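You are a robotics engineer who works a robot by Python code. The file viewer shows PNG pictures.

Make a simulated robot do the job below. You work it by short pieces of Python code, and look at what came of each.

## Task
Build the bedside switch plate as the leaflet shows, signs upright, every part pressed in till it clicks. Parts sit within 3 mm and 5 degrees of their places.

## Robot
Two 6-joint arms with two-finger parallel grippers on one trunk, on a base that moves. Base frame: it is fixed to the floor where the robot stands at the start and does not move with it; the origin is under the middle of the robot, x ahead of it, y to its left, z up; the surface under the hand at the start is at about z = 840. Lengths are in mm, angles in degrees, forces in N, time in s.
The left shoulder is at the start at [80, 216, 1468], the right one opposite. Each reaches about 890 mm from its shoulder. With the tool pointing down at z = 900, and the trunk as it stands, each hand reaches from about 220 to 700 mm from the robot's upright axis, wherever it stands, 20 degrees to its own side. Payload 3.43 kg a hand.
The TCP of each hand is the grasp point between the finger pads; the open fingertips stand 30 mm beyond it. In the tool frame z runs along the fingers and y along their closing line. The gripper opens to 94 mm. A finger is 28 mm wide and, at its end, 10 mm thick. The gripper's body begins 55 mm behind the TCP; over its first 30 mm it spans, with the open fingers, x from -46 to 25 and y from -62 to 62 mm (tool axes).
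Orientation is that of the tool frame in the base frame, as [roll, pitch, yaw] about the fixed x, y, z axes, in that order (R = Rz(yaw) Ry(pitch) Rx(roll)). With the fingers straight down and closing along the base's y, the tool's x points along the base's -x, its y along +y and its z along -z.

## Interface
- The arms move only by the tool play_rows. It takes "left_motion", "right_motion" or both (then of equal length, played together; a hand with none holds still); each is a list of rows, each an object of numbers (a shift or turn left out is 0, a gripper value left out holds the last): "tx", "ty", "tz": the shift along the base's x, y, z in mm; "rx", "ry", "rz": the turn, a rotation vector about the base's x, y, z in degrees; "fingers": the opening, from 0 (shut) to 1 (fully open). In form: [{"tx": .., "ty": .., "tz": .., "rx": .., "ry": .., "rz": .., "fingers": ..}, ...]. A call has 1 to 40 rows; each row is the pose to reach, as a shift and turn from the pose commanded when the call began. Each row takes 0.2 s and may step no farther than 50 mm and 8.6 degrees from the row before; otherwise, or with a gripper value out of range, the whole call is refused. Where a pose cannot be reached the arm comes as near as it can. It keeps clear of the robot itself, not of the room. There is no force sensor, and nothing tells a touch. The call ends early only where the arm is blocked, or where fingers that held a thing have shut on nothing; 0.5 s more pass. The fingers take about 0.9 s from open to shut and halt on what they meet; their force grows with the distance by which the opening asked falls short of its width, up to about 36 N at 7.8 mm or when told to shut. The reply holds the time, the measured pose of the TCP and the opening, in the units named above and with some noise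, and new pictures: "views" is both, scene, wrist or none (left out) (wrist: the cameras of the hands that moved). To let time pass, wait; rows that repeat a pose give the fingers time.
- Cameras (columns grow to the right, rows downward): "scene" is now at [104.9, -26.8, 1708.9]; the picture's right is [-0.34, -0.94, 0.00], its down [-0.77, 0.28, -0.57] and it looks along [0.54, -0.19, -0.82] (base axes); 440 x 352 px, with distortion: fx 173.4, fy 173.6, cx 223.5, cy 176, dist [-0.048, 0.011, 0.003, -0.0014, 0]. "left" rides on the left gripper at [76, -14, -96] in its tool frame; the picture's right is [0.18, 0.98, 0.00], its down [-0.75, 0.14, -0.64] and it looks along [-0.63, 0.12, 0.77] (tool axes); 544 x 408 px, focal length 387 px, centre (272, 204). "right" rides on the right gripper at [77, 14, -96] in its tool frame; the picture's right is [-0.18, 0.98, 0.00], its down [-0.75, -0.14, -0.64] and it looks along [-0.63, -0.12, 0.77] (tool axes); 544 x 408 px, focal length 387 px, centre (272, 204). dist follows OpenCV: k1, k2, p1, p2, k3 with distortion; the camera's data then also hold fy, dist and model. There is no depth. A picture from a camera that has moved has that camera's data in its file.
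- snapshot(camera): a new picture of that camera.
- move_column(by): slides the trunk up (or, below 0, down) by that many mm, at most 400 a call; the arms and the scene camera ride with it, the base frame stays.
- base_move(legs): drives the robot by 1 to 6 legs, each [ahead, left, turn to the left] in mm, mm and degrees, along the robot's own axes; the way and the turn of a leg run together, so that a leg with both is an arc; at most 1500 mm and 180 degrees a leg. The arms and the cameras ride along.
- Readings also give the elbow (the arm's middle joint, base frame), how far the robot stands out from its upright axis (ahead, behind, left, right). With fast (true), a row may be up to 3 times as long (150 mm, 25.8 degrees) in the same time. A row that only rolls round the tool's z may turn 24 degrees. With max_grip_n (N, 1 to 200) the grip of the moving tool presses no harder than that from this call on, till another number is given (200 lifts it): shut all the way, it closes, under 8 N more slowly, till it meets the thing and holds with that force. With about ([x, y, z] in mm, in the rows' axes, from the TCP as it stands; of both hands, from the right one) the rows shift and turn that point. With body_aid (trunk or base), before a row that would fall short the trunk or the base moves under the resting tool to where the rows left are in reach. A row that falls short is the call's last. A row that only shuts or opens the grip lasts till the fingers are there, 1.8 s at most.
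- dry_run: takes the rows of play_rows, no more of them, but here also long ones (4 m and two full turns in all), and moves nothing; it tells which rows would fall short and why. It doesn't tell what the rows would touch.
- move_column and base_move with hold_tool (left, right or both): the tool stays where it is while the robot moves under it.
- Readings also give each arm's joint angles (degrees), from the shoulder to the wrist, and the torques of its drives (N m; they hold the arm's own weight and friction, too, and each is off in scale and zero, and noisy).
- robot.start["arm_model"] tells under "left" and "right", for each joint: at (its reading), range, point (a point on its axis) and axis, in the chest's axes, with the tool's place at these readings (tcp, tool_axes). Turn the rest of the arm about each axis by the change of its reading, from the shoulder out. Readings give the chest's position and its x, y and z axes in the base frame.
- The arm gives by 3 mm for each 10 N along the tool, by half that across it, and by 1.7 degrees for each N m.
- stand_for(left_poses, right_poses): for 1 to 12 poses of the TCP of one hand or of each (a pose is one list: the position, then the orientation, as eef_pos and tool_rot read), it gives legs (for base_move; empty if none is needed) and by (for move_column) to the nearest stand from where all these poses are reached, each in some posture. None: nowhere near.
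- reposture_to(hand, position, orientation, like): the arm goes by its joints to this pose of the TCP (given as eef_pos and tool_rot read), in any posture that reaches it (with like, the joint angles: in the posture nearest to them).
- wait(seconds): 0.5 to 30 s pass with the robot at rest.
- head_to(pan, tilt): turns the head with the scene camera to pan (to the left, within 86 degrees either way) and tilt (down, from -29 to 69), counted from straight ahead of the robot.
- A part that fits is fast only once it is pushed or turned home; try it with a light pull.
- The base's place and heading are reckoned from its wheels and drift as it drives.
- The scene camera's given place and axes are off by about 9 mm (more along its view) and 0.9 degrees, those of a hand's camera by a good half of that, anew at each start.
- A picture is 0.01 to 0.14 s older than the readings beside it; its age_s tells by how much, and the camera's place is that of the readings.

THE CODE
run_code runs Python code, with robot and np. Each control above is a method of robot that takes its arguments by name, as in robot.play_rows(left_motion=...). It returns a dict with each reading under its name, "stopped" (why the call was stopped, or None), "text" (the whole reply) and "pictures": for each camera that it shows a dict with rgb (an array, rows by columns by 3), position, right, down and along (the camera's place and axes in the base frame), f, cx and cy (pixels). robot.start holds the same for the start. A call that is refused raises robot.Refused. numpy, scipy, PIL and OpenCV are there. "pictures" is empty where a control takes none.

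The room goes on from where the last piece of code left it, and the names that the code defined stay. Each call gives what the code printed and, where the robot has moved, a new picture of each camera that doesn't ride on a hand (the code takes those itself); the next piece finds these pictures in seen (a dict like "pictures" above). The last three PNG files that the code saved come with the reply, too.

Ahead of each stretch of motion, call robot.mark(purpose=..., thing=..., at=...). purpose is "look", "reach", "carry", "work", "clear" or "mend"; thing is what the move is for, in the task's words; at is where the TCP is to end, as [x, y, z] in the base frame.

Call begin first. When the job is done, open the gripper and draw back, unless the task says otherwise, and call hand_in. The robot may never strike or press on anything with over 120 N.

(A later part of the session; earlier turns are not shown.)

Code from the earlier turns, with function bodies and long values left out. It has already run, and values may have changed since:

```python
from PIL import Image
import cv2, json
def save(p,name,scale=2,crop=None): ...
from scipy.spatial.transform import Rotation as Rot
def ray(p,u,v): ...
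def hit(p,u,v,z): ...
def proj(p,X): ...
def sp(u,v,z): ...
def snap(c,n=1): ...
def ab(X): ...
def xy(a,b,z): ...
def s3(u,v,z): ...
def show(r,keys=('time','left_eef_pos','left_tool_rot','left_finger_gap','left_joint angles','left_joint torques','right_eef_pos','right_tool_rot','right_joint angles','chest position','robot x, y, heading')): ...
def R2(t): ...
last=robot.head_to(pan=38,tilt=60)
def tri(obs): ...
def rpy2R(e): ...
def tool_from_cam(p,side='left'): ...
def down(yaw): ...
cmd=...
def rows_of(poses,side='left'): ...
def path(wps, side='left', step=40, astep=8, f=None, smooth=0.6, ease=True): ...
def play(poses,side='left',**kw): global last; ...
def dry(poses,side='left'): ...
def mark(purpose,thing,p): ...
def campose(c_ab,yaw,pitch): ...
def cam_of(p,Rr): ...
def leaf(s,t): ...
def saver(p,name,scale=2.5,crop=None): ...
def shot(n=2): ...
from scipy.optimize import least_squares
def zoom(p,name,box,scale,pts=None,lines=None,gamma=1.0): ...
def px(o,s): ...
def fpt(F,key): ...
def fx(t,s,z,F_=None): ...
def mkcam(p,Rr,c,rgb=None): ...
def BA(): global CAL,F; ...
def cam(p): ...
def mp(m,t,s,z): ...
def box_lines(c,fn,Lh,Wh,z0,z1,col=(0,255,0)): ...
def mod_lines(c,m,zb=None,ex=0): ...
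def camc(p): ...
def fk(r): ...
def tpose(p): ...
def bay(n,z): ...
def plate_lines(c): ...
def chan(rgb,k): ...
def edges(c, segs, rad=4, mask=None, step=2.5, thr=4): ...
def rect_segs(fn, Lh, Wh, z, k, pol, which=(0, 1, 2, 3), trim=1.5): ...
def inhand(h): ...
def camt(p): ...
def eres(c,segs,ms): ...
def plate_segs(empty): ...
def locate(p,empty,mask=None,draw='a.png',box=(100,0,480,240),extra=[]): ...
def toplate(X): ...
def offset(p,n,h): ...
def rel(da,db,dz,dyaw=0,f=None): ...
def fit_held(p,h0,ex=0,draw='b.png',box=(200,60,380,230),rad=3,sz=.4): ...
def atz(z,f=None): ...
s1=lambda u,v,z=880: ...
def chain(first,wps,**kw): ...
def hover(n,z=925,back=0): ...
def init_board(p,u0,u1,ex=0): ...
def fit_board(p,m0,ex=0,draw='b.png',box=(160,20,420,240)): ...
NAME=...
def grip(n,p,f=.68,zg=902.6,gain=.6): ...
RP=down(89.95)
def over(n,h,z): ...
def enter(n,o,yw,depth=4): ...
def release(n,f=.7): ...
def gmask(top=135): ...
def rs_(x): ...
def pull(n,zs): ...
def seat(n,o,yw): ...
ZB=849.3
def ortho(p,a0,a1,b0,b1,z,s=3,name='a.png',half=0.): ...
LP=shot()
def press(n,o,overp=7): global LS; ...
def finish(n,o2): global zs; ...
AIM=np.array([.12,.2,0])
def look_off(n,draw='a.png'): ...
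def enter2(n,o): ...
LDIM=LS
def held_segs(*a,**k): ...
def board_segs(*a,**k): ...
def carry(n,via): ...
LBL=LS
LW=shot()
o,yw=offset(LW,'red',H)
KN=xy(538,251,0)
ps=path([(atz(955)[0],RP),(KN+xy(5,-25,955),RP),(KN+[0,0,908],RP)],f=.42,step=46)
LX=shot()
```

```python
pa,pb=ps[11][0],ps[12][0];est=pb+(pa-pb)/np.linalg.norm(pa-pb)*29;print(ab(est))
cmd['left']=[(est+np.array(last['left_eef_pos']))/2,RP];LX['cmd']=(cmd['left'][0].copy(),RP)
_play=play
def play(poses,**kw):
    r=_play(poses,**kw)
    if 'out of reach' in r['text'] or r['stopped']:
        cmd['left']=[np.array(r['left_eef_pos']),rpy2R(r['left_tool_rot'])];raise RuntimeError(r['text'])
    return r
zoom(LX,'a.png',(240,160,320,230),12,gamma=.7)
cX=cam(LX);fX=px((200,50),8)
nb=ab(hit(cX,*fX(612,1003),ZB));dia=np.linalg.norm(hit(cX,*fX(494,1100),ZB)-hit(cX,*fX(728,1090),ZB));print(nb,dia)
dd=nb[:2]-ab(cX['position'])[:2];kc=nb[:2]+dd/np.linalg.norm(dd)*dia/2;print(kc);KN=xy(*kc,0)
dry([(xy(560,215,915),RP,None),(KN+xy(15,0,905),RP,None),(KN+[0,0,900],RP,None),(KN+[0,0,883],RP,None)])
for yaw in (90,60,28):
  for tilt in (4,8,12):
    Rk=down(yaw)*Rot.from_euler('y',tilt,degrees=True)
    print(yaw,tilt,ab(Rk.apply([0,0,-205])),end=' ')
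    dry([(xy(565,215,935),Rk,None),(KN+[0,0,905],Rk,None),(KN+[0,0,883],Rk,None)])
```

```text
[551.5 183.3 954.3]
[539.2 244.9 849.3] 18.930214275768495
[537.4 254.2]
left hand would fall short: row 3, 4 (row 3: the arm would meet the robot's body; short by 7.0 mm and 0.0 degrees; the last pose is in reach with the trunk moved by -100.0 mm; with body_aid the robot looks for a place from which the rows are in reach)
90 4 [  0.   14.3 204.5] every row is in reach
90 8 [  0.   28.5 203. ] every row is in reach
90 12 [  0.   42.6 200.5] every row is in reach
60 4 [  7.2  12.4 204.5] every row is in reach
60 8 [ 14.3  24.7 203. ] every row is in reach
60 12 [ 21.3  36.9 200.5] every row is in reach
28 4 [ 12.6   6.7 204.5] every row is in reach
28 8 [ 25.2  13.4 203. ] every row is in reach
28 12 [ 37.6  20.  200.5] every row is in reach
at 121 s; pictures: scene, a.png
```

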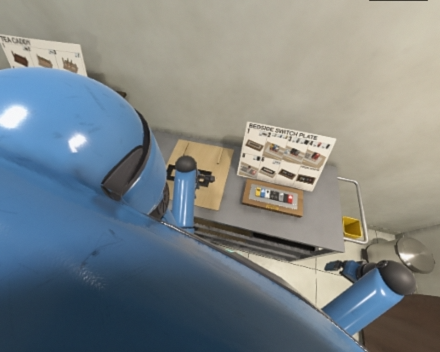

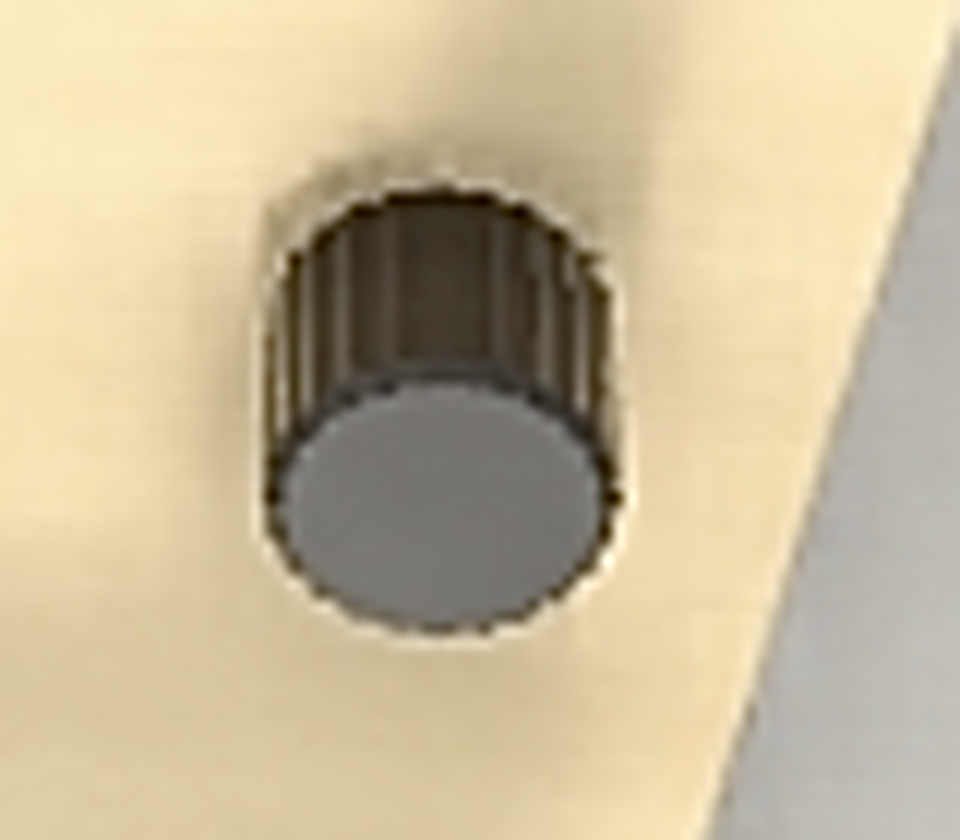

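```python
RK=RP*Rot.from_euler('y',6,degrees=True)
ps=path([(KN+xy(12,-12,928),RK),(KN+[0,0,904],RK)],f=.42,step=35)
t=robot.dry_run(left_motion=rows_of(ps+[(KN+xy(-2,-2,884),RK,None),(KN+xy(0,0,905),RK,None),(KN+xy(35,-10,950),RK,None),(xy(600,100,965),RK,None)]))['text'];print(t)
assert 'every row' in t
mark('reach','dimmer knob',KN+[0,0,884])
play(ps)
LY=shot();zoom(LY,'a.png',(200,80,380,220),8,gamma=.7)
def cyl_sup(c,C,ax,r,h,angs):
    u=np.cross(ax,[.3,.5,.1]);u/=np.linalg.norm(u);v=np.cross(ax,u);t=np.linspace(0,2*np.pi,240,endpoint=False)
    ring=r*(np.cos(t)[:,None]*u+np.sin(t)[:,None]*v);q=proj(c,np.r_[C+ring,C+ring+ax*h])
    D=np.stack([np.cos(angs),np.sin(angs)],1);return (q@D.T).max(0),q
def blob(p,seed,thr):
    g=cv2.resize(p['rgb'][...,0],None,fx=6,fy=6,interpolation=cv2.INTER_CUBIC)
    n,lab=cv2.connectedComponents((g<thr).astype(np.uint8));m=(lab==lab[int(seed[1]*6),int(seed[0]*6)]).astype(np.uint8)
    return (max(cv2.findContours(m,cv2.RETR_EXTERNAL,cv2.CHAIN_APPROX_NONE)[0],key=len)[:,0]+.5)/6
angs=np.linspace(0,2*np.pi,48,endpoint=False);D=np.stack([np.cos(angs),np.sin(angs)],1)
for p in (LX,LY):
    c=cam(p);ct_=blob(p,proj(c,KN+[0,0,ZB+6])[0],135);sup=(ct_@D.T).max(0)
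    s=least_squares(lambda x:cyl_sup(c,xy(x[0],x[1],ZB+.5),np.array([0,0,1.]),x[2],x[3],angs)[0]-sup,[*kc,9,15]);print(s.x.round(2).tolist(),s.fun.std(),ab(tpose(p)[0]))
```

```text
left hand would fall short: row 1, 2, 3, 4, 5, 6, 7 (row 1: the arm would meet the robot's body; short by 16.0 mm and 1.0 degrees; another posture of the arm reaches the last pose; with body_aid the robot looks for a place from which the rows are in reach)
Traceback (most recent call last):
  File "code58", line 5, in <module>
    assert 'every row' in t
           ^^^^^^^^^^^^^^^^
AssertionError
at 121 s; pictures: scene
```

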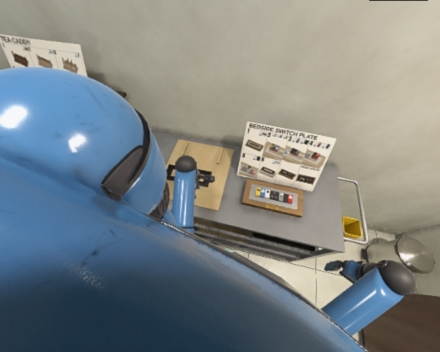

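```python
ps=[(xy(564,200,945),RP*Rot.from_euler('y',3,degrees=True),.42),(xy(560,228,928),RK,.42),(KN+xy(8,-5,912),RK,.42),(KN+[0,0,904],RK,.42)]
t=robot.dry_run(left_motion=rows_of(ps+[(KN+xy(-2,-2,884),RK,None),(KN+xy(0,0,905),RK,None),(KN+xy(35,-10,950),RK,None),(xy(600,100,965),RK,None)]))['text'];print(t)
assert 'every row' in t
mark('reach','dimmer knob',KN+[0,0,884])
play(ps)
LY=shot();zoom(LY,'a.png',(200,80,380,220),8,gamma=.7)
def cyl_sup(c,C,ax,r,h,angs):
    u=np.cross(ax,[.3,.5,.1]);u/=np.linalg.norm(u);v=np.cross(ax,u);t=np.linspace(0,2*np.pi,240,endpoint=False)
    ring=r*(np.cos(t)[:,None]*u+np.sin(t)[:,None]*v);q=proj(c,np.r_[C+ring,C+ring+ax*h])
    D=np.stack([np.cos(angs),np.sin(angs)],1);return (q@D.T).max(0),q
def blob(p,seed,thr):
    g=cv2.resize(p['rgb'][...,0],None,fx=6,fy=6,interpolation=cv2.INTER_CUBIC)
    n,lab=cv2.connectedComponents((g<thr).astype(np.uint8));m=(lab==lab[int(seed[1]*6),int(seed[0]*6)]).astype(np.uint8)
    return (max(cv2.findContours(m,cv2.RETR_EXTERNAL,cv2.CHAIN_APPROX_NONE)[0],key=len)[:,0]+.5)/6
angs=np.linspace(0,2*np.pi,48,endpoint=False);D=np.stack([np.cos(angs),np.sin(angs)],1)
for p in (LX,LY):
    c=cam(p);ct_=blob(p,proj(c,KN+[0,0,ZB+6])[0],135);sup=(ct_@D.T).max(0)
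    s=least_squares(lambda x:cyl_sup(c,xy(x[0],x[1],ZB+.5),np.array([0,0,1.]),x[2],x[3],angs)[0]-sup,[*kc,9,15]);print(s.x.round(2).tolist(),s.fun.std(),ab(tpose(p)[0]))
```

```text
every row is in reach
t 122.6 tcp(ab) [536.5 253.3 904.5] err [-0.8 -0.9  0.5] rot err [-0.3 -0.1 -0.3] gap 39.9 chest z 1467.4 
  q [57.4, -12.4, 0.0, 109.2, 5.4, -100.0, 58.5] tau [-1.43, 4.46, -0.42, 8.45, 0.24, -0.11, 0.13]
[537.72, 252.32, 9.06, 16.61] 0.46739083053541225 [549.3 183.4 955.6]
[538.27, 255.18, 10.54, 12.43] 1.4363254265052852 [536.6 253.6 904. ]
at 123 s; pictures: scene, a.png
```

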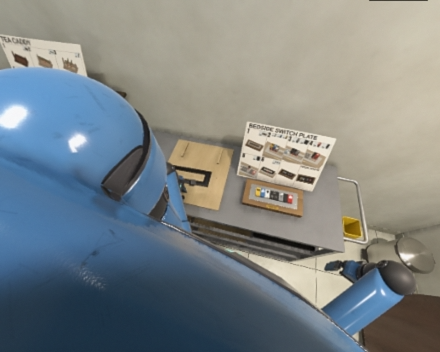

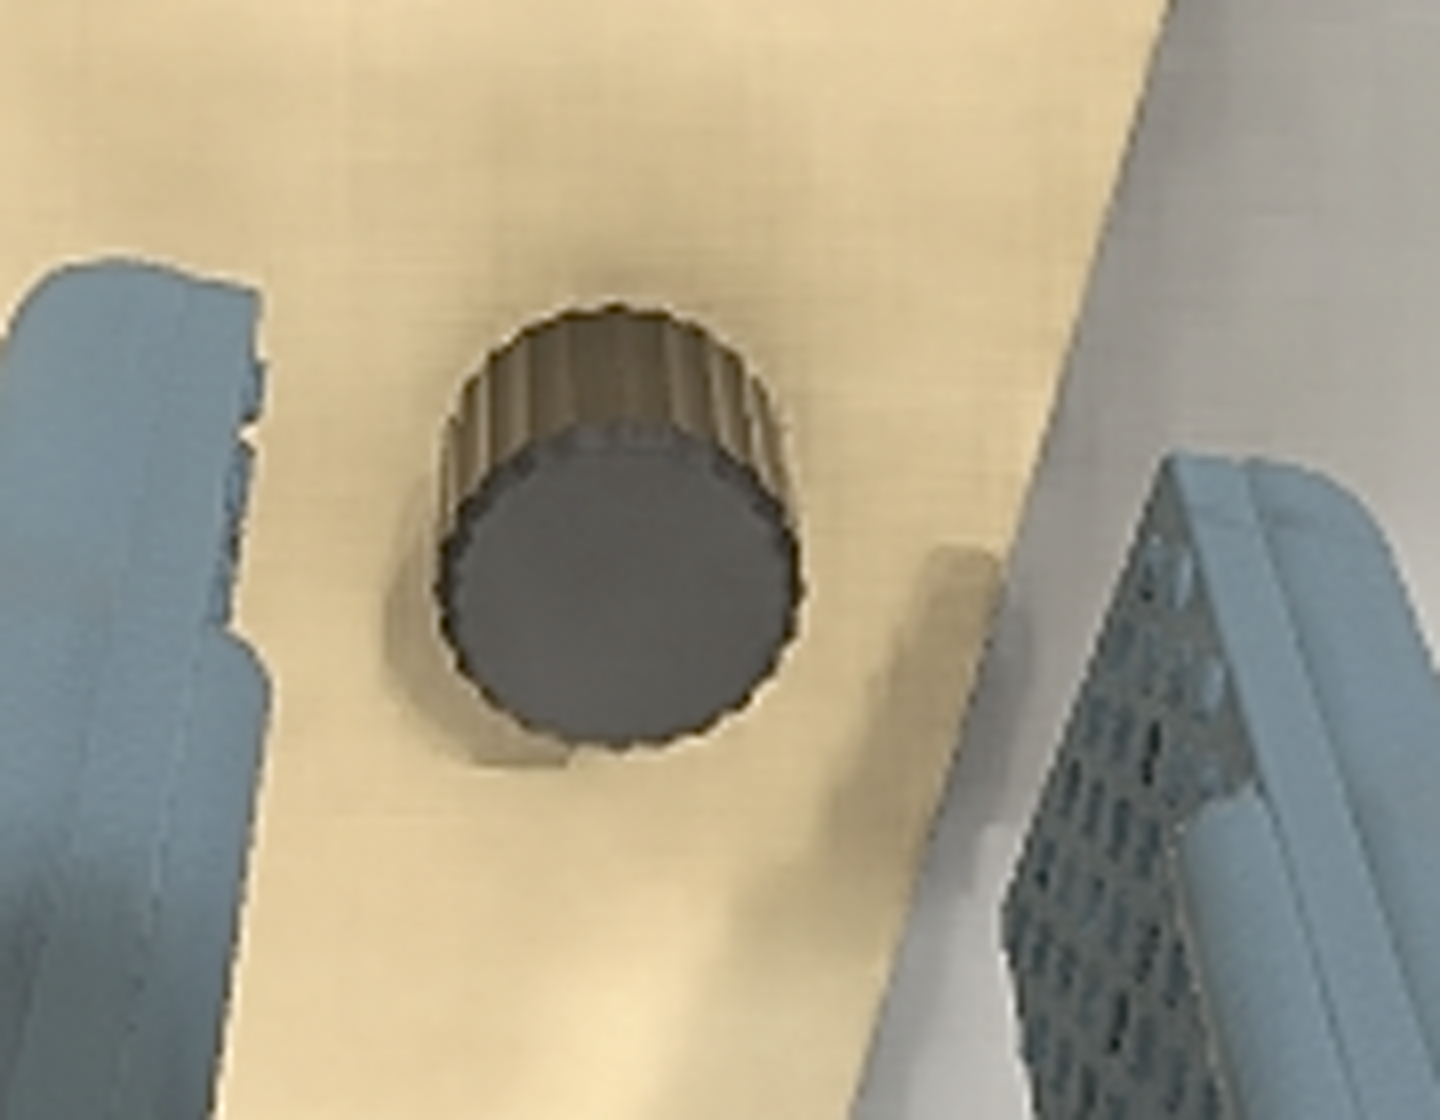

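```python
c=cam(LY);ct_=blob(LY,(277,152),100);sup=(ct_@D.T).max(0)
s=least_squares(lambda x:cyl_sup(c,xy(x[0],x[1],ZB+.5),np.array([0,0,1.]),x[2],x[3],angs)[0]-sup,[*kc,9,15]);print(s.x.round(2).tolist(),s.fun.std())
KR,KH=s.x[2:];KN=xy(s.x[0],s.x[1],0);assert 8.5<KR<9.6
pg=KN+xy(.5,2.9,883.5)
play([(pg+[0,0,9],RK,.42),(pg+[0,0,2],RK,.42),(pg,RK,.42),(pg,RK,0.)])
LZ=shot();zoom(LZ,'a.png',(230,100,350,220),10,gamma=.7)
P,Q=tpose(LZ);KC=Q.inv().apply(KN+[0,0,ZB+.5]-P);KAX=Q.inv().apply([0,0,1.]);print(KC,KAX.round(3).tolist())
zoom(LZ,'b.png',(230,100,350,220),8,gamma=.7,pts=cyl_sup(camt(LZ),KC,KAX,KR,KH,angs)[1][::6])
```

```text
[537.69, 253.63, 9.26, 14.83] 0.1508376928246785
t 124.0 tcp(ab) [538.3 256.8 881.9] err [ 0.1  0.3 -1.6] rot err [-0.2  0.1 -0.2] gap 17.2 chest z 1467.4 
  q [57.5, -11.8, 0.0, 104.9, 5.2, -96.5, 58.0] tau [-0.95, 5.08, -0.21, 8.2, 0.32, -0.08, 0.07]
[-0.7  0.9 32.5] [0.107, 0.001, -0.994]
at 124 s; pictures: scene, a.png, b.png
```

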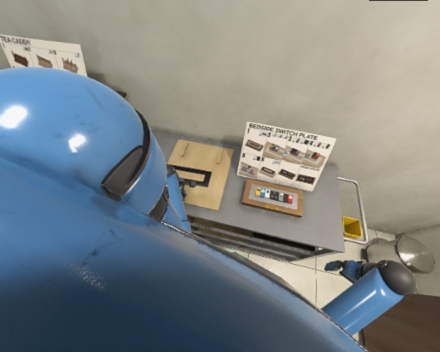

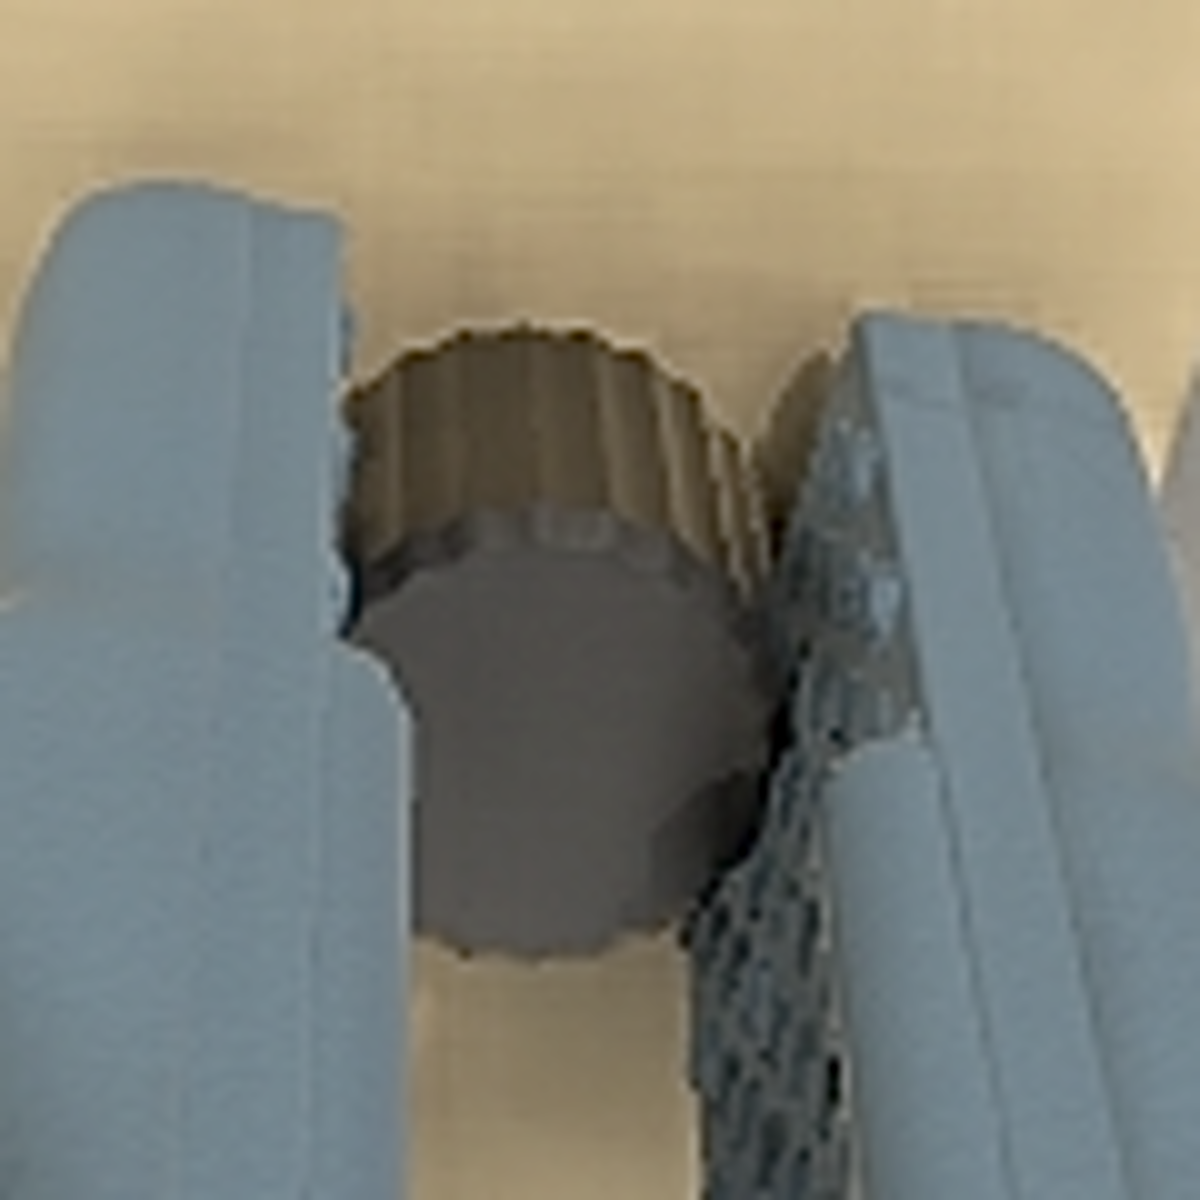

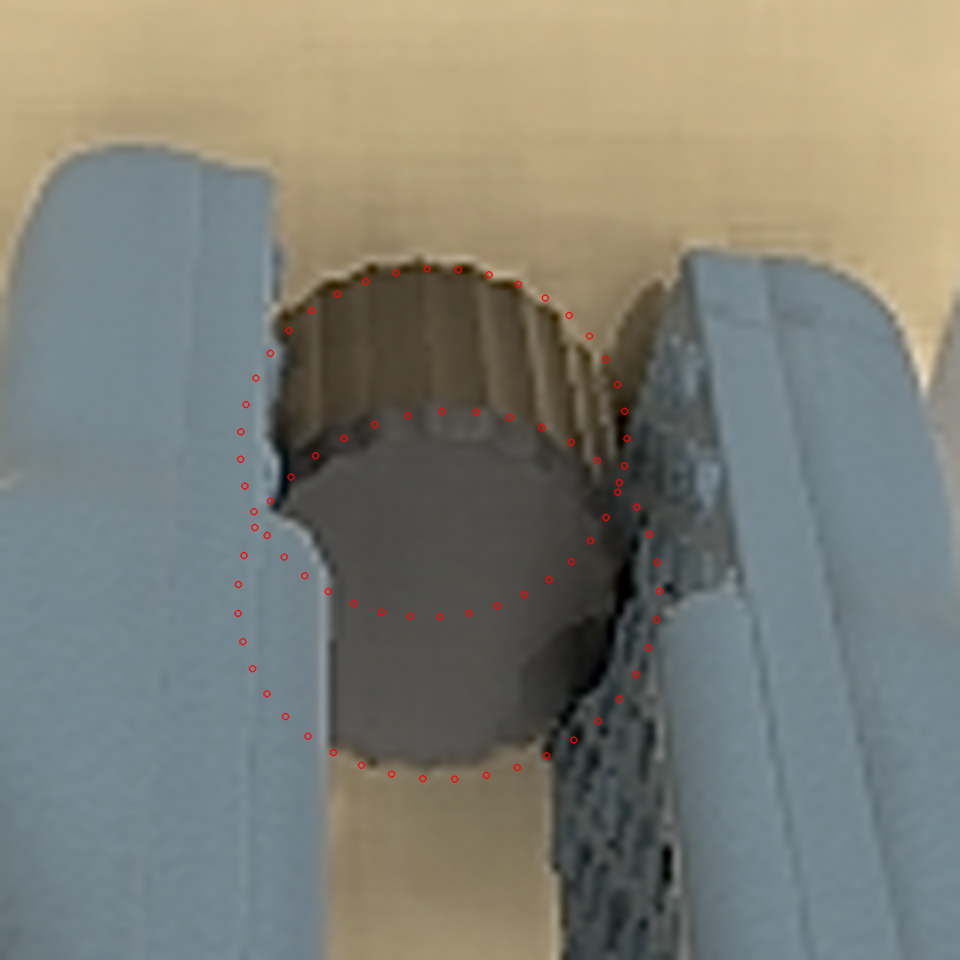

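```python
fZ=px((230,100),10);ct=camt(LZ)
bot=[fZ(*q) for q in [(345,397),(400,358),(462,330),(525,321),(588,331),(645,351),(697,389),(735,436)]];top=[fZ(*q) for q in [(415,932),(467,954),(535,963),(598,953),(660,929)]]
def rad(c,uv,C,ax):
    o,d=ray(c,*uv);X=o+d*((C-o)@ax)/(d@ax);return np.linalg.norm(X-C)
s=least_squares(lambda x:[rad(ct,q,np.r_[x[:2],32.7],KAX)-x[3] for q in bot]+[rad(ct,q,np.r_[x[:2],32.7]+KAX*x[2],KAX)-x[3] for q in top]+[(x[3]-9.2)*.7,(x[2]-14.8)*.2],[-.5,0,14.8,9.2]);print(s.x.round(2).tolist(),s.fun.round(2).tolist())
KC=np.r_[s.x[:2],32.7]
ZT=F['z']+11.8
for p,u in ((LDIM,(180+401/4,30+677/4)),(LBL,(180+349/4,30+862/4))):
    print([(toplate(hit(mkcam(*p['vis'],CAL),*u,ZT+h))-[0,-1.5*F['pitch'],0]).round(2).tolist() for h in (9,9.5,10)])
SH=fx(.1,-1.5*F['pitch']+.2,ZT)
def overk(z): return SH+[0,0,z]-RK.apply(KC)+xy(.8,-.8,.5)
mark('carry','dimmer knob',overk(0))
p0=cmd['left'][0]
ps=chain([(p0+[0,0,10],RK,None),(p0+xy(4,0,28),RK,None)],[(p0+xy(40,-25,62),RK),(xy(605,50,955),RK),(overk(42),RK),(overk(26),RK)],step=46,smooth=.35)+[(overk(14),RK,None)]
t=robot.dry_run(left_motion=rows_of(ps+[(overk(-8),RK,None)]))['text'];print(t);assert 'every row' in t
play(ps)
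K1=shot();save(K1,'a.png',2.8,(0,0,544,330))
```

```text
[-0.32, 0.01, 14.99, 9.17] [0.01, -0.08, 0.05, 0.08, -0.04, 0.0, -0.03, -0.0, -0.13, 0.05, 0.13, 0.02, -0.08, -0.02, 0.04]
[[-0.21, 0.96, 20.8], [-0.12, 0.56, 21.3], [-0.03, 0.16, 21.8]]
[[-0.21, 0.82, 20.8], [-0.12, 0.31, 21.3], [-0.03, -0.2, 21.8]]
every row is in reach
t 127.6 tcp(ab) [ 644.5 -228.1  933.8] err [-1.7  2.5 -0.7] rot err [-0.2  0.  -0.1] gap 16.9 chest z 1467.8 
  q [-19.0, 20.5, 0.0, 75.6, 4.4, -91.8, 134.4] tau [-0.74, 14.69, -0.23, 8.55, 0.3, 0.19, 0.05]
at 128 s; pictures: scene, a.png
```

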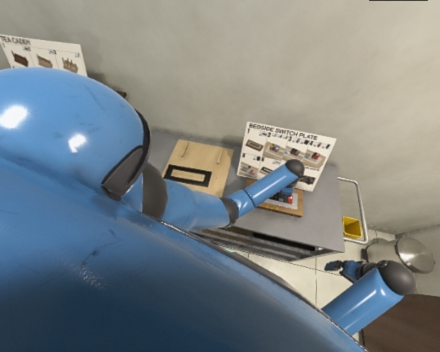

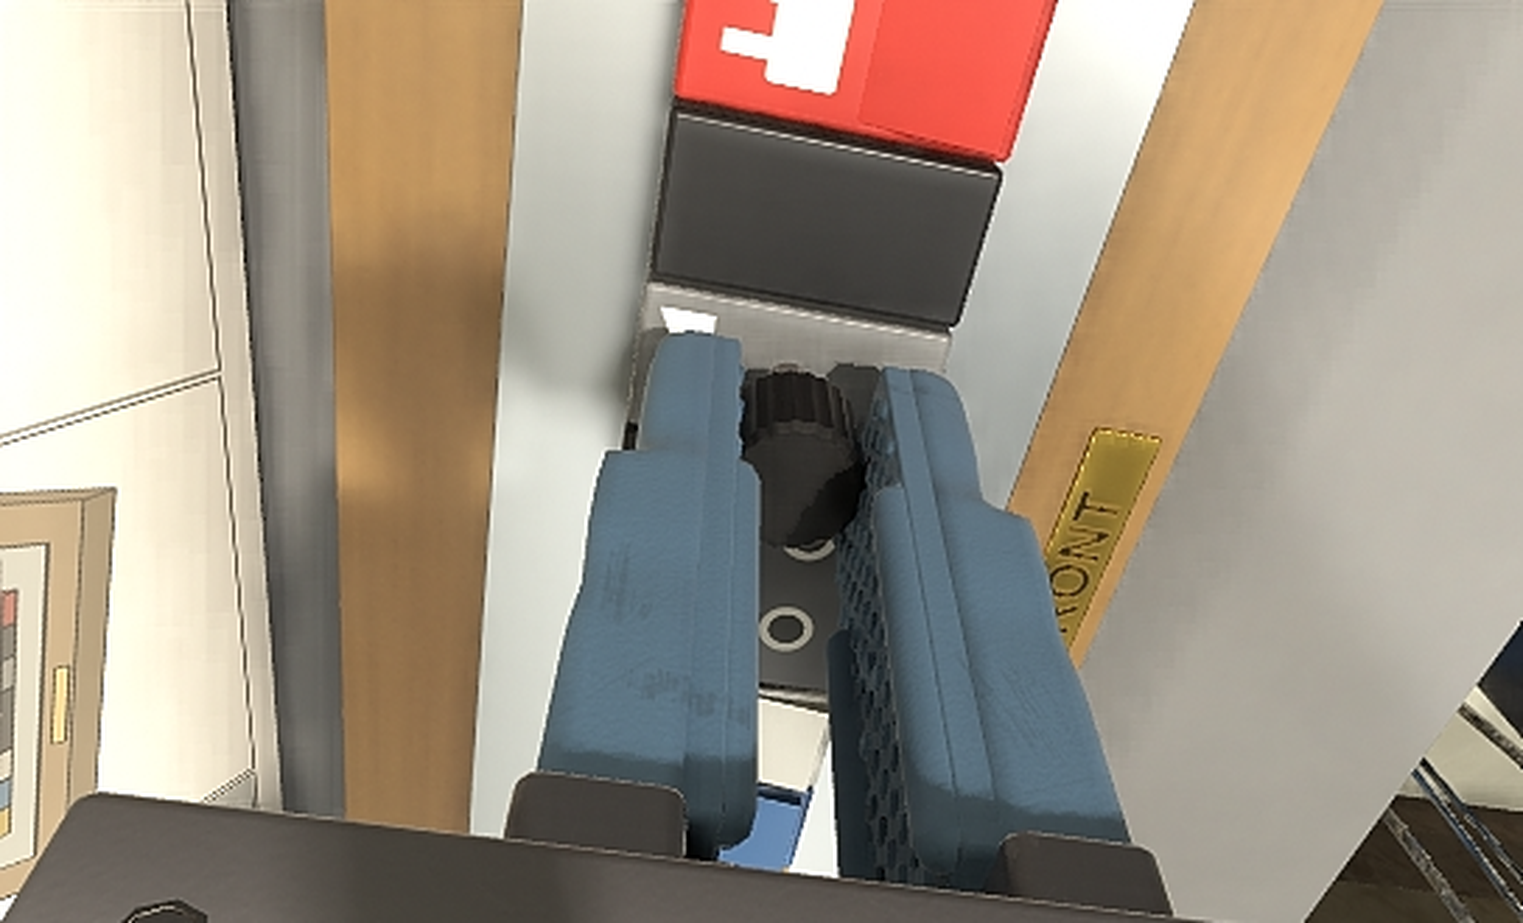

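```python
def refseg(p,u0,u1,uin,z,k,pol):
    c=mkcam(*p['vis'],CAL,p['rgb']);P0_,P1_,Pi=hit(c,*u0,z),hit(c,*u1,z),hit(c,*uin,z)
    P0_,P1_=P0_+(P1_-P0_)*.15,P1_-(P1_-P0_)*.15
    ms=edges(c,[(P0_,P1_,Pi,k,pol)],rad=3,step=.7);d=np.mean([hit(c,*m[2],z)-(P0_+(P1_-P0_)*m[1]) for m in ms],0)
    print(toplate(P0_+d),toplate(P1_+d),ab(d));return (P0_+d,P1_+d,Pi,k,pol)
fa=px((180,30),4);fb=px((100,0),4)
wedge=refseg(LDIM,fa(197,507),fa(287,520),fa(255,560),ZT,'Y',1);wedge2=refseg(LBL,fa(163,712),fa(243,723),fa(215,760),ZT,'Y',1)
plug=refseg(LS,fa(271,668),fa(362,681),fa(325,620),ZT,'B',1)
label=refseg(LP,fb(1153,621),fb(1247,636),fb(1190,670),F['z']-F['pt']+.2,'B',-1)
KEX=[wedge,wedge,wedge2,wedge2,plug,label]
KM=np.ones((408,544),np.uint8);cv2.fillPoly(KM,[np.array([(0,275),(172,275),(188,262),(210,155),(224,155),(230,116),(345,124),(378,180),(420,300),(544,320),(544,408),(0,408)])],0)
def koff(p,draw='b.png'):
    P,Q=locate(p,[],mask=KM,extra=KEX,draw=draw);o=toplate(P+Q.apply(KC))-toplate(SH);ax=ab(Q.apply(KAX))
    print('knob offset',o.round(2).tolist(),'lean',np.degrees(ax[:2]));return o
o=koff(K1)
c=mkcam(*K1['vis'],CAL)
zoom(K1,'a.png',(230,90,350,210),10,gamma=.6,pts=np.r_[cyl_sup(camt(K1),KC,KAX,9.17,15,angs)[1][::6],cyl_sup(c,SH,np.array([0,0,1.]),3,9.7,angs)[1][:240:15]])
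```

```text
[ 18.3 -41.8  11.8] [ 12.8 -41.9  11.8] [-0.  0.  0.]
[ 18.4 -41.5  11.8] [ 13.  -41.6  11.8] [-0. -0.  0.]
[  9.1 -73.   11.8] [  3.1 -73.2  11.8] [-0.  0.  0.]
[-55.6 -30.1  -1.9] [-63.7 -30.2  -1.9] [ 0.1 -0.4  0. ]
locate: read [ 644.8  -228.34  934.44] vis [ 644.98 -227.66  934.18] cmd [ 646.12 -230.59  934.48] drot [-0.01 -0.03 -0.08] rms 0.18 {0: -0.1, 2: -0.2, 4: 0.1, 5: 0.1, 7: -0.4, 8: -0.4, 9: 0.4, 10: 0.4, 11: -0.6, 12: -0.5}
knob offset [-0.36, 2.06, 14.21] lean [-0.1 -0. ]
at 128 s; pictures: b.png, a.png
```

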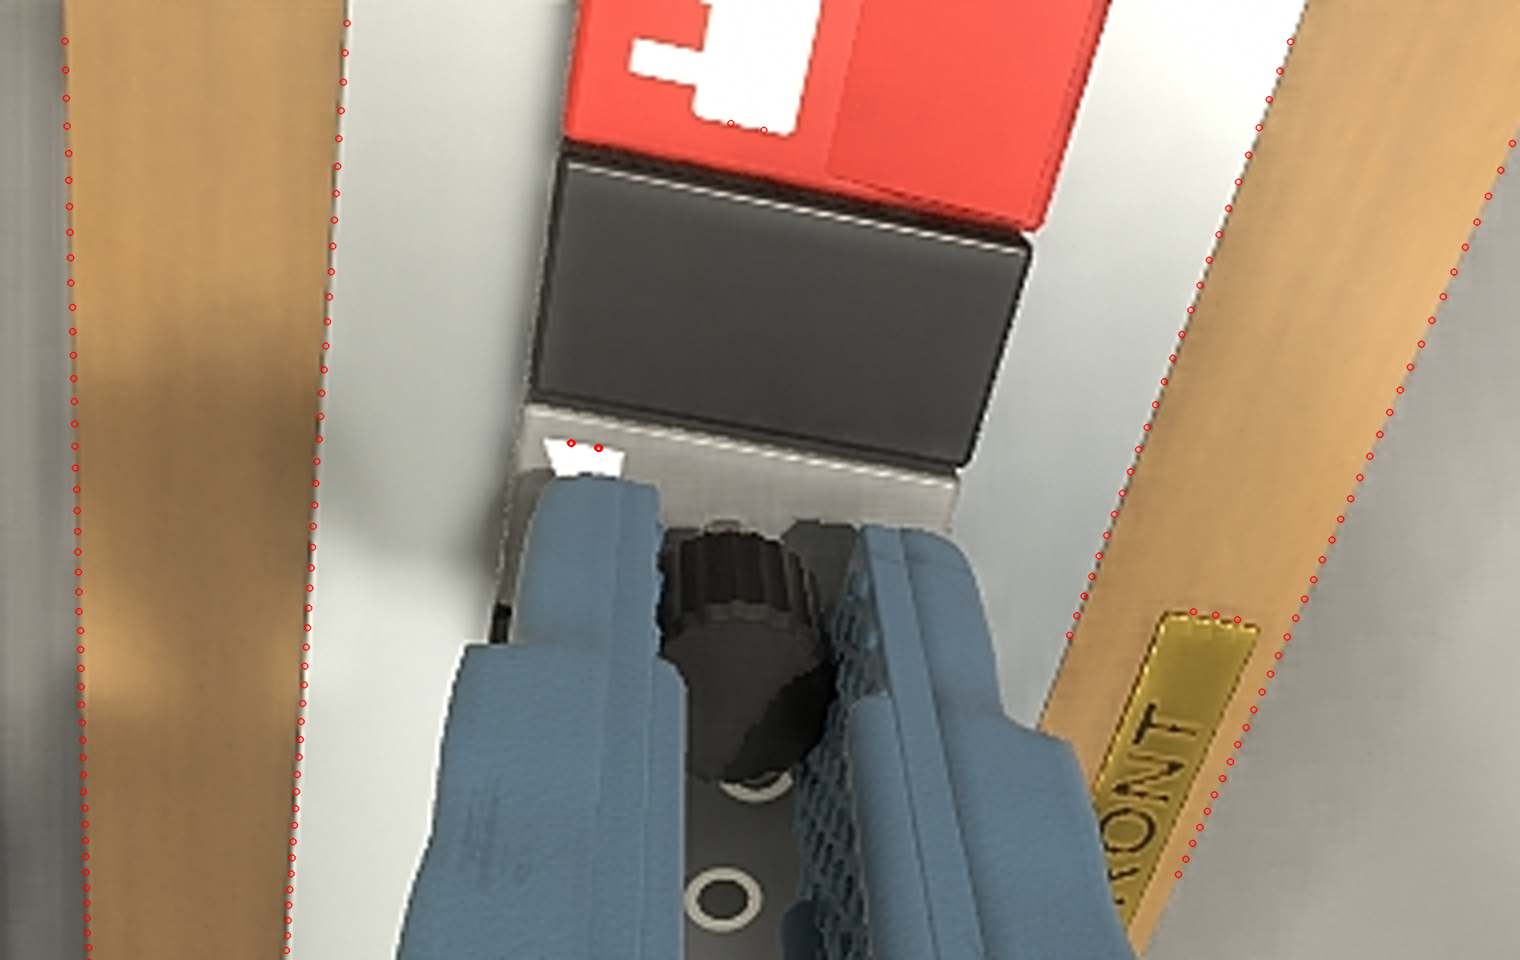

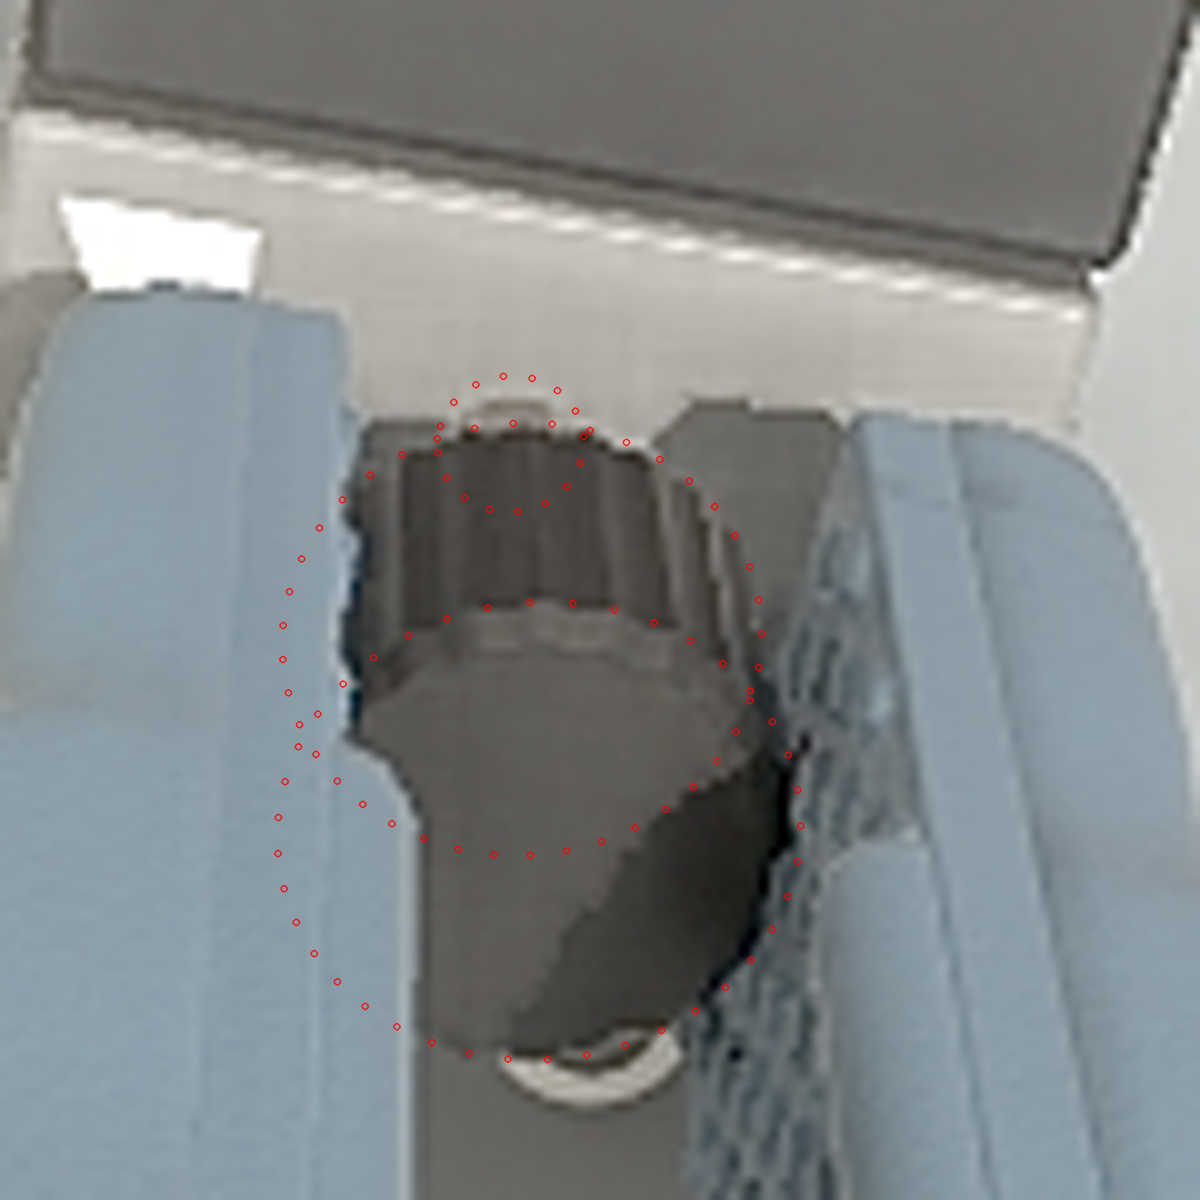

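```python
ims=[]
for p,u in ((LDIM,fa(403,588)),(LBL,fa(351,778)),(K1,(230+51.2,90+39.8))):
    c=mkcam(*p['vis'],CAL);print((toplate(hit(c,*u,ZT))-toplate(SH)+[0,3,0]).round(2).tolist())
    q=proj(c,SH)[0].astype(int)
    zoom(p,'t.png',(q[0]-20,q[1]-20,q[0]+20,q[1]+35),12,pts=cyl_sup(c,SH,np.array([0,0,1.]),3,8.7,angs)[1][::15]);ims.append(np.array(Image.open('t.png')))
import os;os.remove('t.png')
Image.fromarray(np.hstack(ims)).save('a.png')
```

```text
[0.09, 0.74, 0.0]
[0.16, 1.0, 0.0]
[0.37, 0.99, 0.0]
at 128 s; pictures: a.png
```

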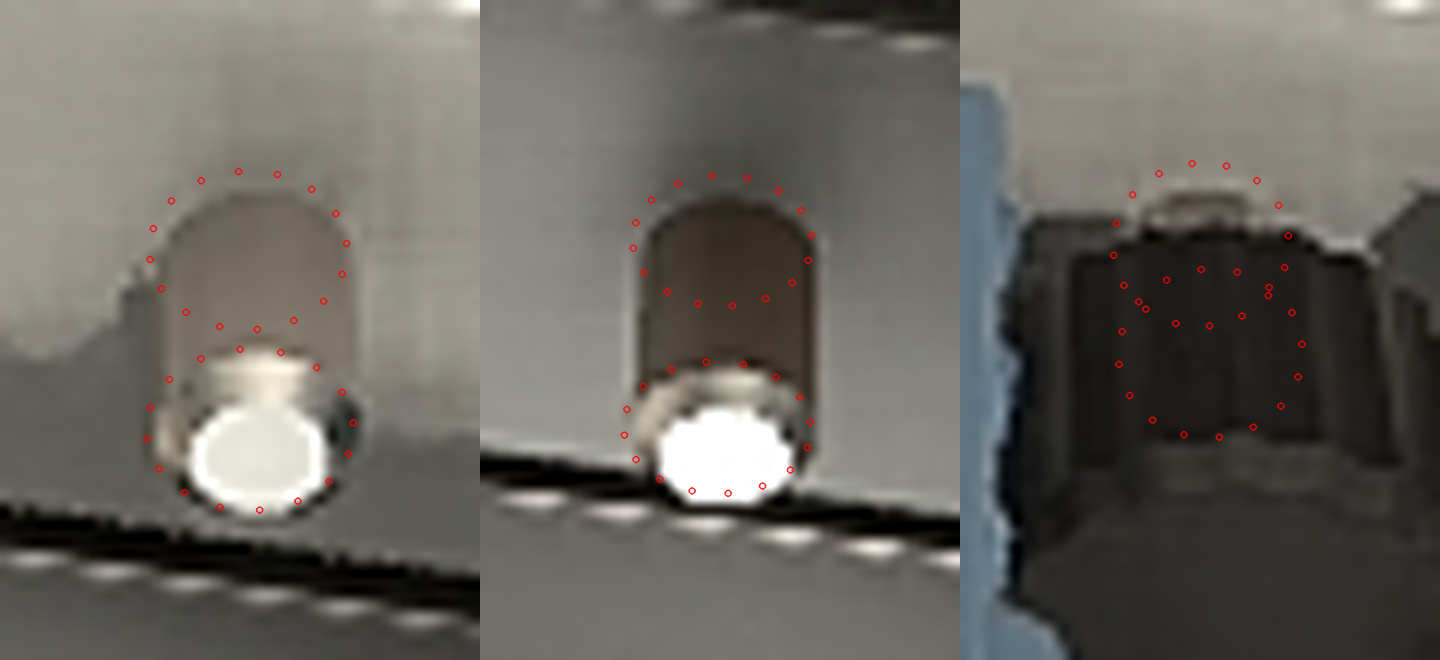

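```python
cD,cB,cS,cW,cK=[mkcam(*p['vis'],CAL) for p in (LDIM,LBL,LS,LW,K1)]
with np.printoptions(precision=2):
  for hz in (11.8,12.4,13):
    z=F['z']+hz
    print(hz,'wedge corner',[toplate(hit(c,*u,z))[:2] for c,u in ((cD,fa(287,520)),(cB,fa(243,723)),(cS,fa(212,897)),(cW,fb(553,862)),(cK,(230+26.3,90+23.0)))])
    print('  big ring',toplate(hit(cD,*fa(223,860),z))[:2],'near ring',toplate(hit(cD,*fa(434,826),z))[:2],'far ring',toplate(hit(cK,*fb(723,899),z))[:2])
    print('  foot',[toplate(hit(c,*u,z))[:2]+[0,3] for c,u in ((cD,fa(403,588)),(cB,fa(351,778)),(cW,fb(641,903)),(cK,(281.2,129.8)))])
    print('  dimmer edges in LBL',toplate(hit(cB,*fa(350,711),z))[1].round(2),toplate(hit(cB,*fa(290,864),z))[1].round(2),'blank in K1',toplate(hit(cK,*fb(800,202),z))[1].round(2),toplate(hit(cK,*fb(750,430),z))[1].round(2))
  print(toplate(SH))
```

```text
11.8 wedge corner [array([ 11.64, -42.02]), array([ 11.84, -41.64]), array([ 11.74, -41.19]), array([ 11.78, -41.49]), array([ 11.63, -41.81])]
  big ring [11.27  1.26] near ring [-9.27 -8.16] far ring [-9.21 10.64]
  foot [array([  0.19, -33.93]), array([  0.26, -33.67]), array([  0.42, -33.97]), array([  0.47, -33.68])]
  dimmer edges in LBL -45.23 -23.35 blank in K1 -68.03 -46.31
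12.4 wedge corner [array([ 11.68, -42.41]), array([ 11.87, -42.16]), array([ 11.77, -41.85]), array([ 11.81, -42.02]), array([ 11.66, -42.03])]
  big ring [11.31  0.64] near ring [-9.13 -8.73] far ring [-9.09 10.2 ]
  foot [array([  0.28, -34.35]), array([  0.35, -34.21]), array([  0.5 , -34.52]), array([  0.54, -33.92])]
  dimmer edges in LBL -45.73 -23.96 blank in K1 -68.15 -46.51
13 wedge corner [array([ 11.72, -42.81]), array([ 11.91, -42.68]), array([ 11.8, -42.5]), array([ 11.84, -42.55]), array([ 11.69, -42.26])]
  big ring [11.35  0.01] near ring [-8.98 -9.31] far ring [-8.98  9.76]
  foot [array([  0.38, -34.77]), array([  0.45, -34.76]), array([  0.59, -35.08]), array([  0.61, -34.17])]
  dimmer edges in LBL -46.24 -24.58 blank in K1 -68.26 -46.72
[  0.1  -34.67  11.8 ]
at 128 s; pictures: none, as the robot has not moved
```

```python
ZT=F['z']+12.8;SH=fx(.25,-1.5*F['pitch']+.25,ZT)
wedge=refseg(LDIM,fa(197,507),fa(287,520),fa(255,560),ZT,'Y',1);wedge2=refseg(LBL,fa(163,712),fa(243,723),fa(215,760),ZT,'Y',1)
plug=refseg(LS,fa(271,668),fa(362,681),fa(325,620),ZT,'B',1)
KEX=[wedge,wedge,wedge2,wedge2,plug,label]
o=koff(K1,None)
for i in range(3):
    if np.hypot(*o[:2])<.5 and o[2]<11.5: break
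    play([rel(-.85*o[0],-.85*o[1],-(o[2]-10.5))]);K2=shot();o=koff(K2,None)
mark('work','dimmer knob',overk(0))
play([rel(-.6*o[0],-.6*o[1],-(o[2]-7.5)),rel(-.6*o[0],-.6*o[1],-(o[2]-4.5))])
K3=shot();o=koff(K3)
zoom(K3,'a.png',(230,90,350,210),8,gamma=.6,pts=cyl_sup(camt(K1),KC,KAX,9.17,15,angs)[1][::6])
```

```text
[ 18.3 -42.4  12.8] [ 12.9 -42.6  12.8] [-0.  0.  0.]
[ 18.4 -42.4  12.8] [ 13.  -42.5  12.8] [-0. -0.  0.]
[  9.1 -73.8  12.8] [  3.2 -74.   12.8] [-0.  0.  0.]
locate: read [ 644.8  -228.34  934.44] vis [ 645.02 -228.04  934.16] cmd [ 646.12 -230.59  934.48] drot [ 0.01  0.   -0.09] rms 0.14 {0: -0.1, 2: -0.2, 4: 0.1, 5: 0.1, 7: -0.1, 8: -0.1, 9: 0.1, 10: 0.1, 11: 0.2, 12: 0.2}
knob offset [-0.48, 1.63, 13.19] lean [-0.1 -0.1]
t 128.1 tcp(ab) [ 646.7 -230.9  932.2] err [0.2 1.1 0.4] rot err [-0.2  0.  -0.1] gap 16.9 chest z 1467.8 
  q [-19.0, 21.0, 0.0, 74.4, 4.4, -91.2, 134.3] tau [-1.21, 15.05, -0.24, 8.66, 0.27, 0.19, 0.1]
locate: read [ 646.86 -230.78  932.3 ] vis [ 646.66 -230.15  931.41] cmd [ 646.53 -231.98  931.78] drot [ 0.03 -0.01 -0.06] rms 0.14 {0: -0.1, 2: -0.2, 4: 0.1, 5: 0.1, 11: 0.1, 12: 0.2}
knob offset [1.17, -0.44, 10.44] lean [-0.1 -0.1]
t 128.6 tcp(ab) [ 645.9 -230.8  931.2] err [ 0.4  0.8 -0.6] rot err [-0.2  0.  -0.1] gap 16.9 chest z 1467.8 
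  q [-19.1, 20.9, 0.0, 74.3, 4.3, -91.0, 134.4] tau [-1.38, 14.74, -0.11, 8.17, 0.3, 0.12, 0.09]
locate: read [ 645.68 -230.98  931.44] vis [ 646.09 -230.77  930.96] cmd [ 645.53 -231.6   931.84] drot [-0.   -0.03 -0.07] rms 0.14 {0: -0.1, 2: -0.2, 4: 0.1, 5: 0.1, 11: 0.1, 12: 0.2}
knob offset [0.64, -1.06, 9.99] lean [-0.1 -0.1]
t 129.1 tcp(ab) [ 645.9 -230.2  931.2] err [ 0.9  0.5 -1.2] rot err [-0.2  0.  -0.1] gap 16.9 chest z 1467.3 
  q [-19.0, 20.7, 0.0, 74.7, 4.4, -91.1, 134.3] tau [-0.82, 14.72, -0.29, 8.08, 0.35, 0.18, 0.04]
locate: read [ 645.76 -229.71  931.21] vis [ 645.68 -229.4   930.6 ] cmd [ 644.99 -230.7   932.35] drot [ 0.02 -0.03 -0.06] rms 0.14 {0: -0.1, 2: -0.2, 4: 0.0, 5: 0.1, 11: 0.1, 12: 0.2}
knob offset [0.2, 0.29, 9.63] lean [-0.1 -0.1]
t 130.0 tcp(ab) [ 644.6 -231.8  926.8] err [-0.3 -0.9 -0.4] rot err [-0.2  0.  -0.1] gap 16.9 chest z 1467.3 
  q [-19.1, 20.7, 0.0, 73.8, 4.3, -90.3, 134.3] tau [-0.91, 15.18, -0.22, 8.13, 0.36, 0.23, 0.06]
locate: read [ 644.86 -230.41  926.71] vis [ 645.07 -229.66  926.11] cmd [ 644.87 -230.87  927.22] drot [-0.   -0.03 -0.05] rms 0.14 {0: -0.1, 2: -0.2, 4: 0.1, 5: 0.1, 11: 0.1, 12: 0.2}
knob offset [-0.4, 0.04, 5.14] lean [-0.1 -0.1]
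at 130 s; pictures: scene, b.png, a.png
```

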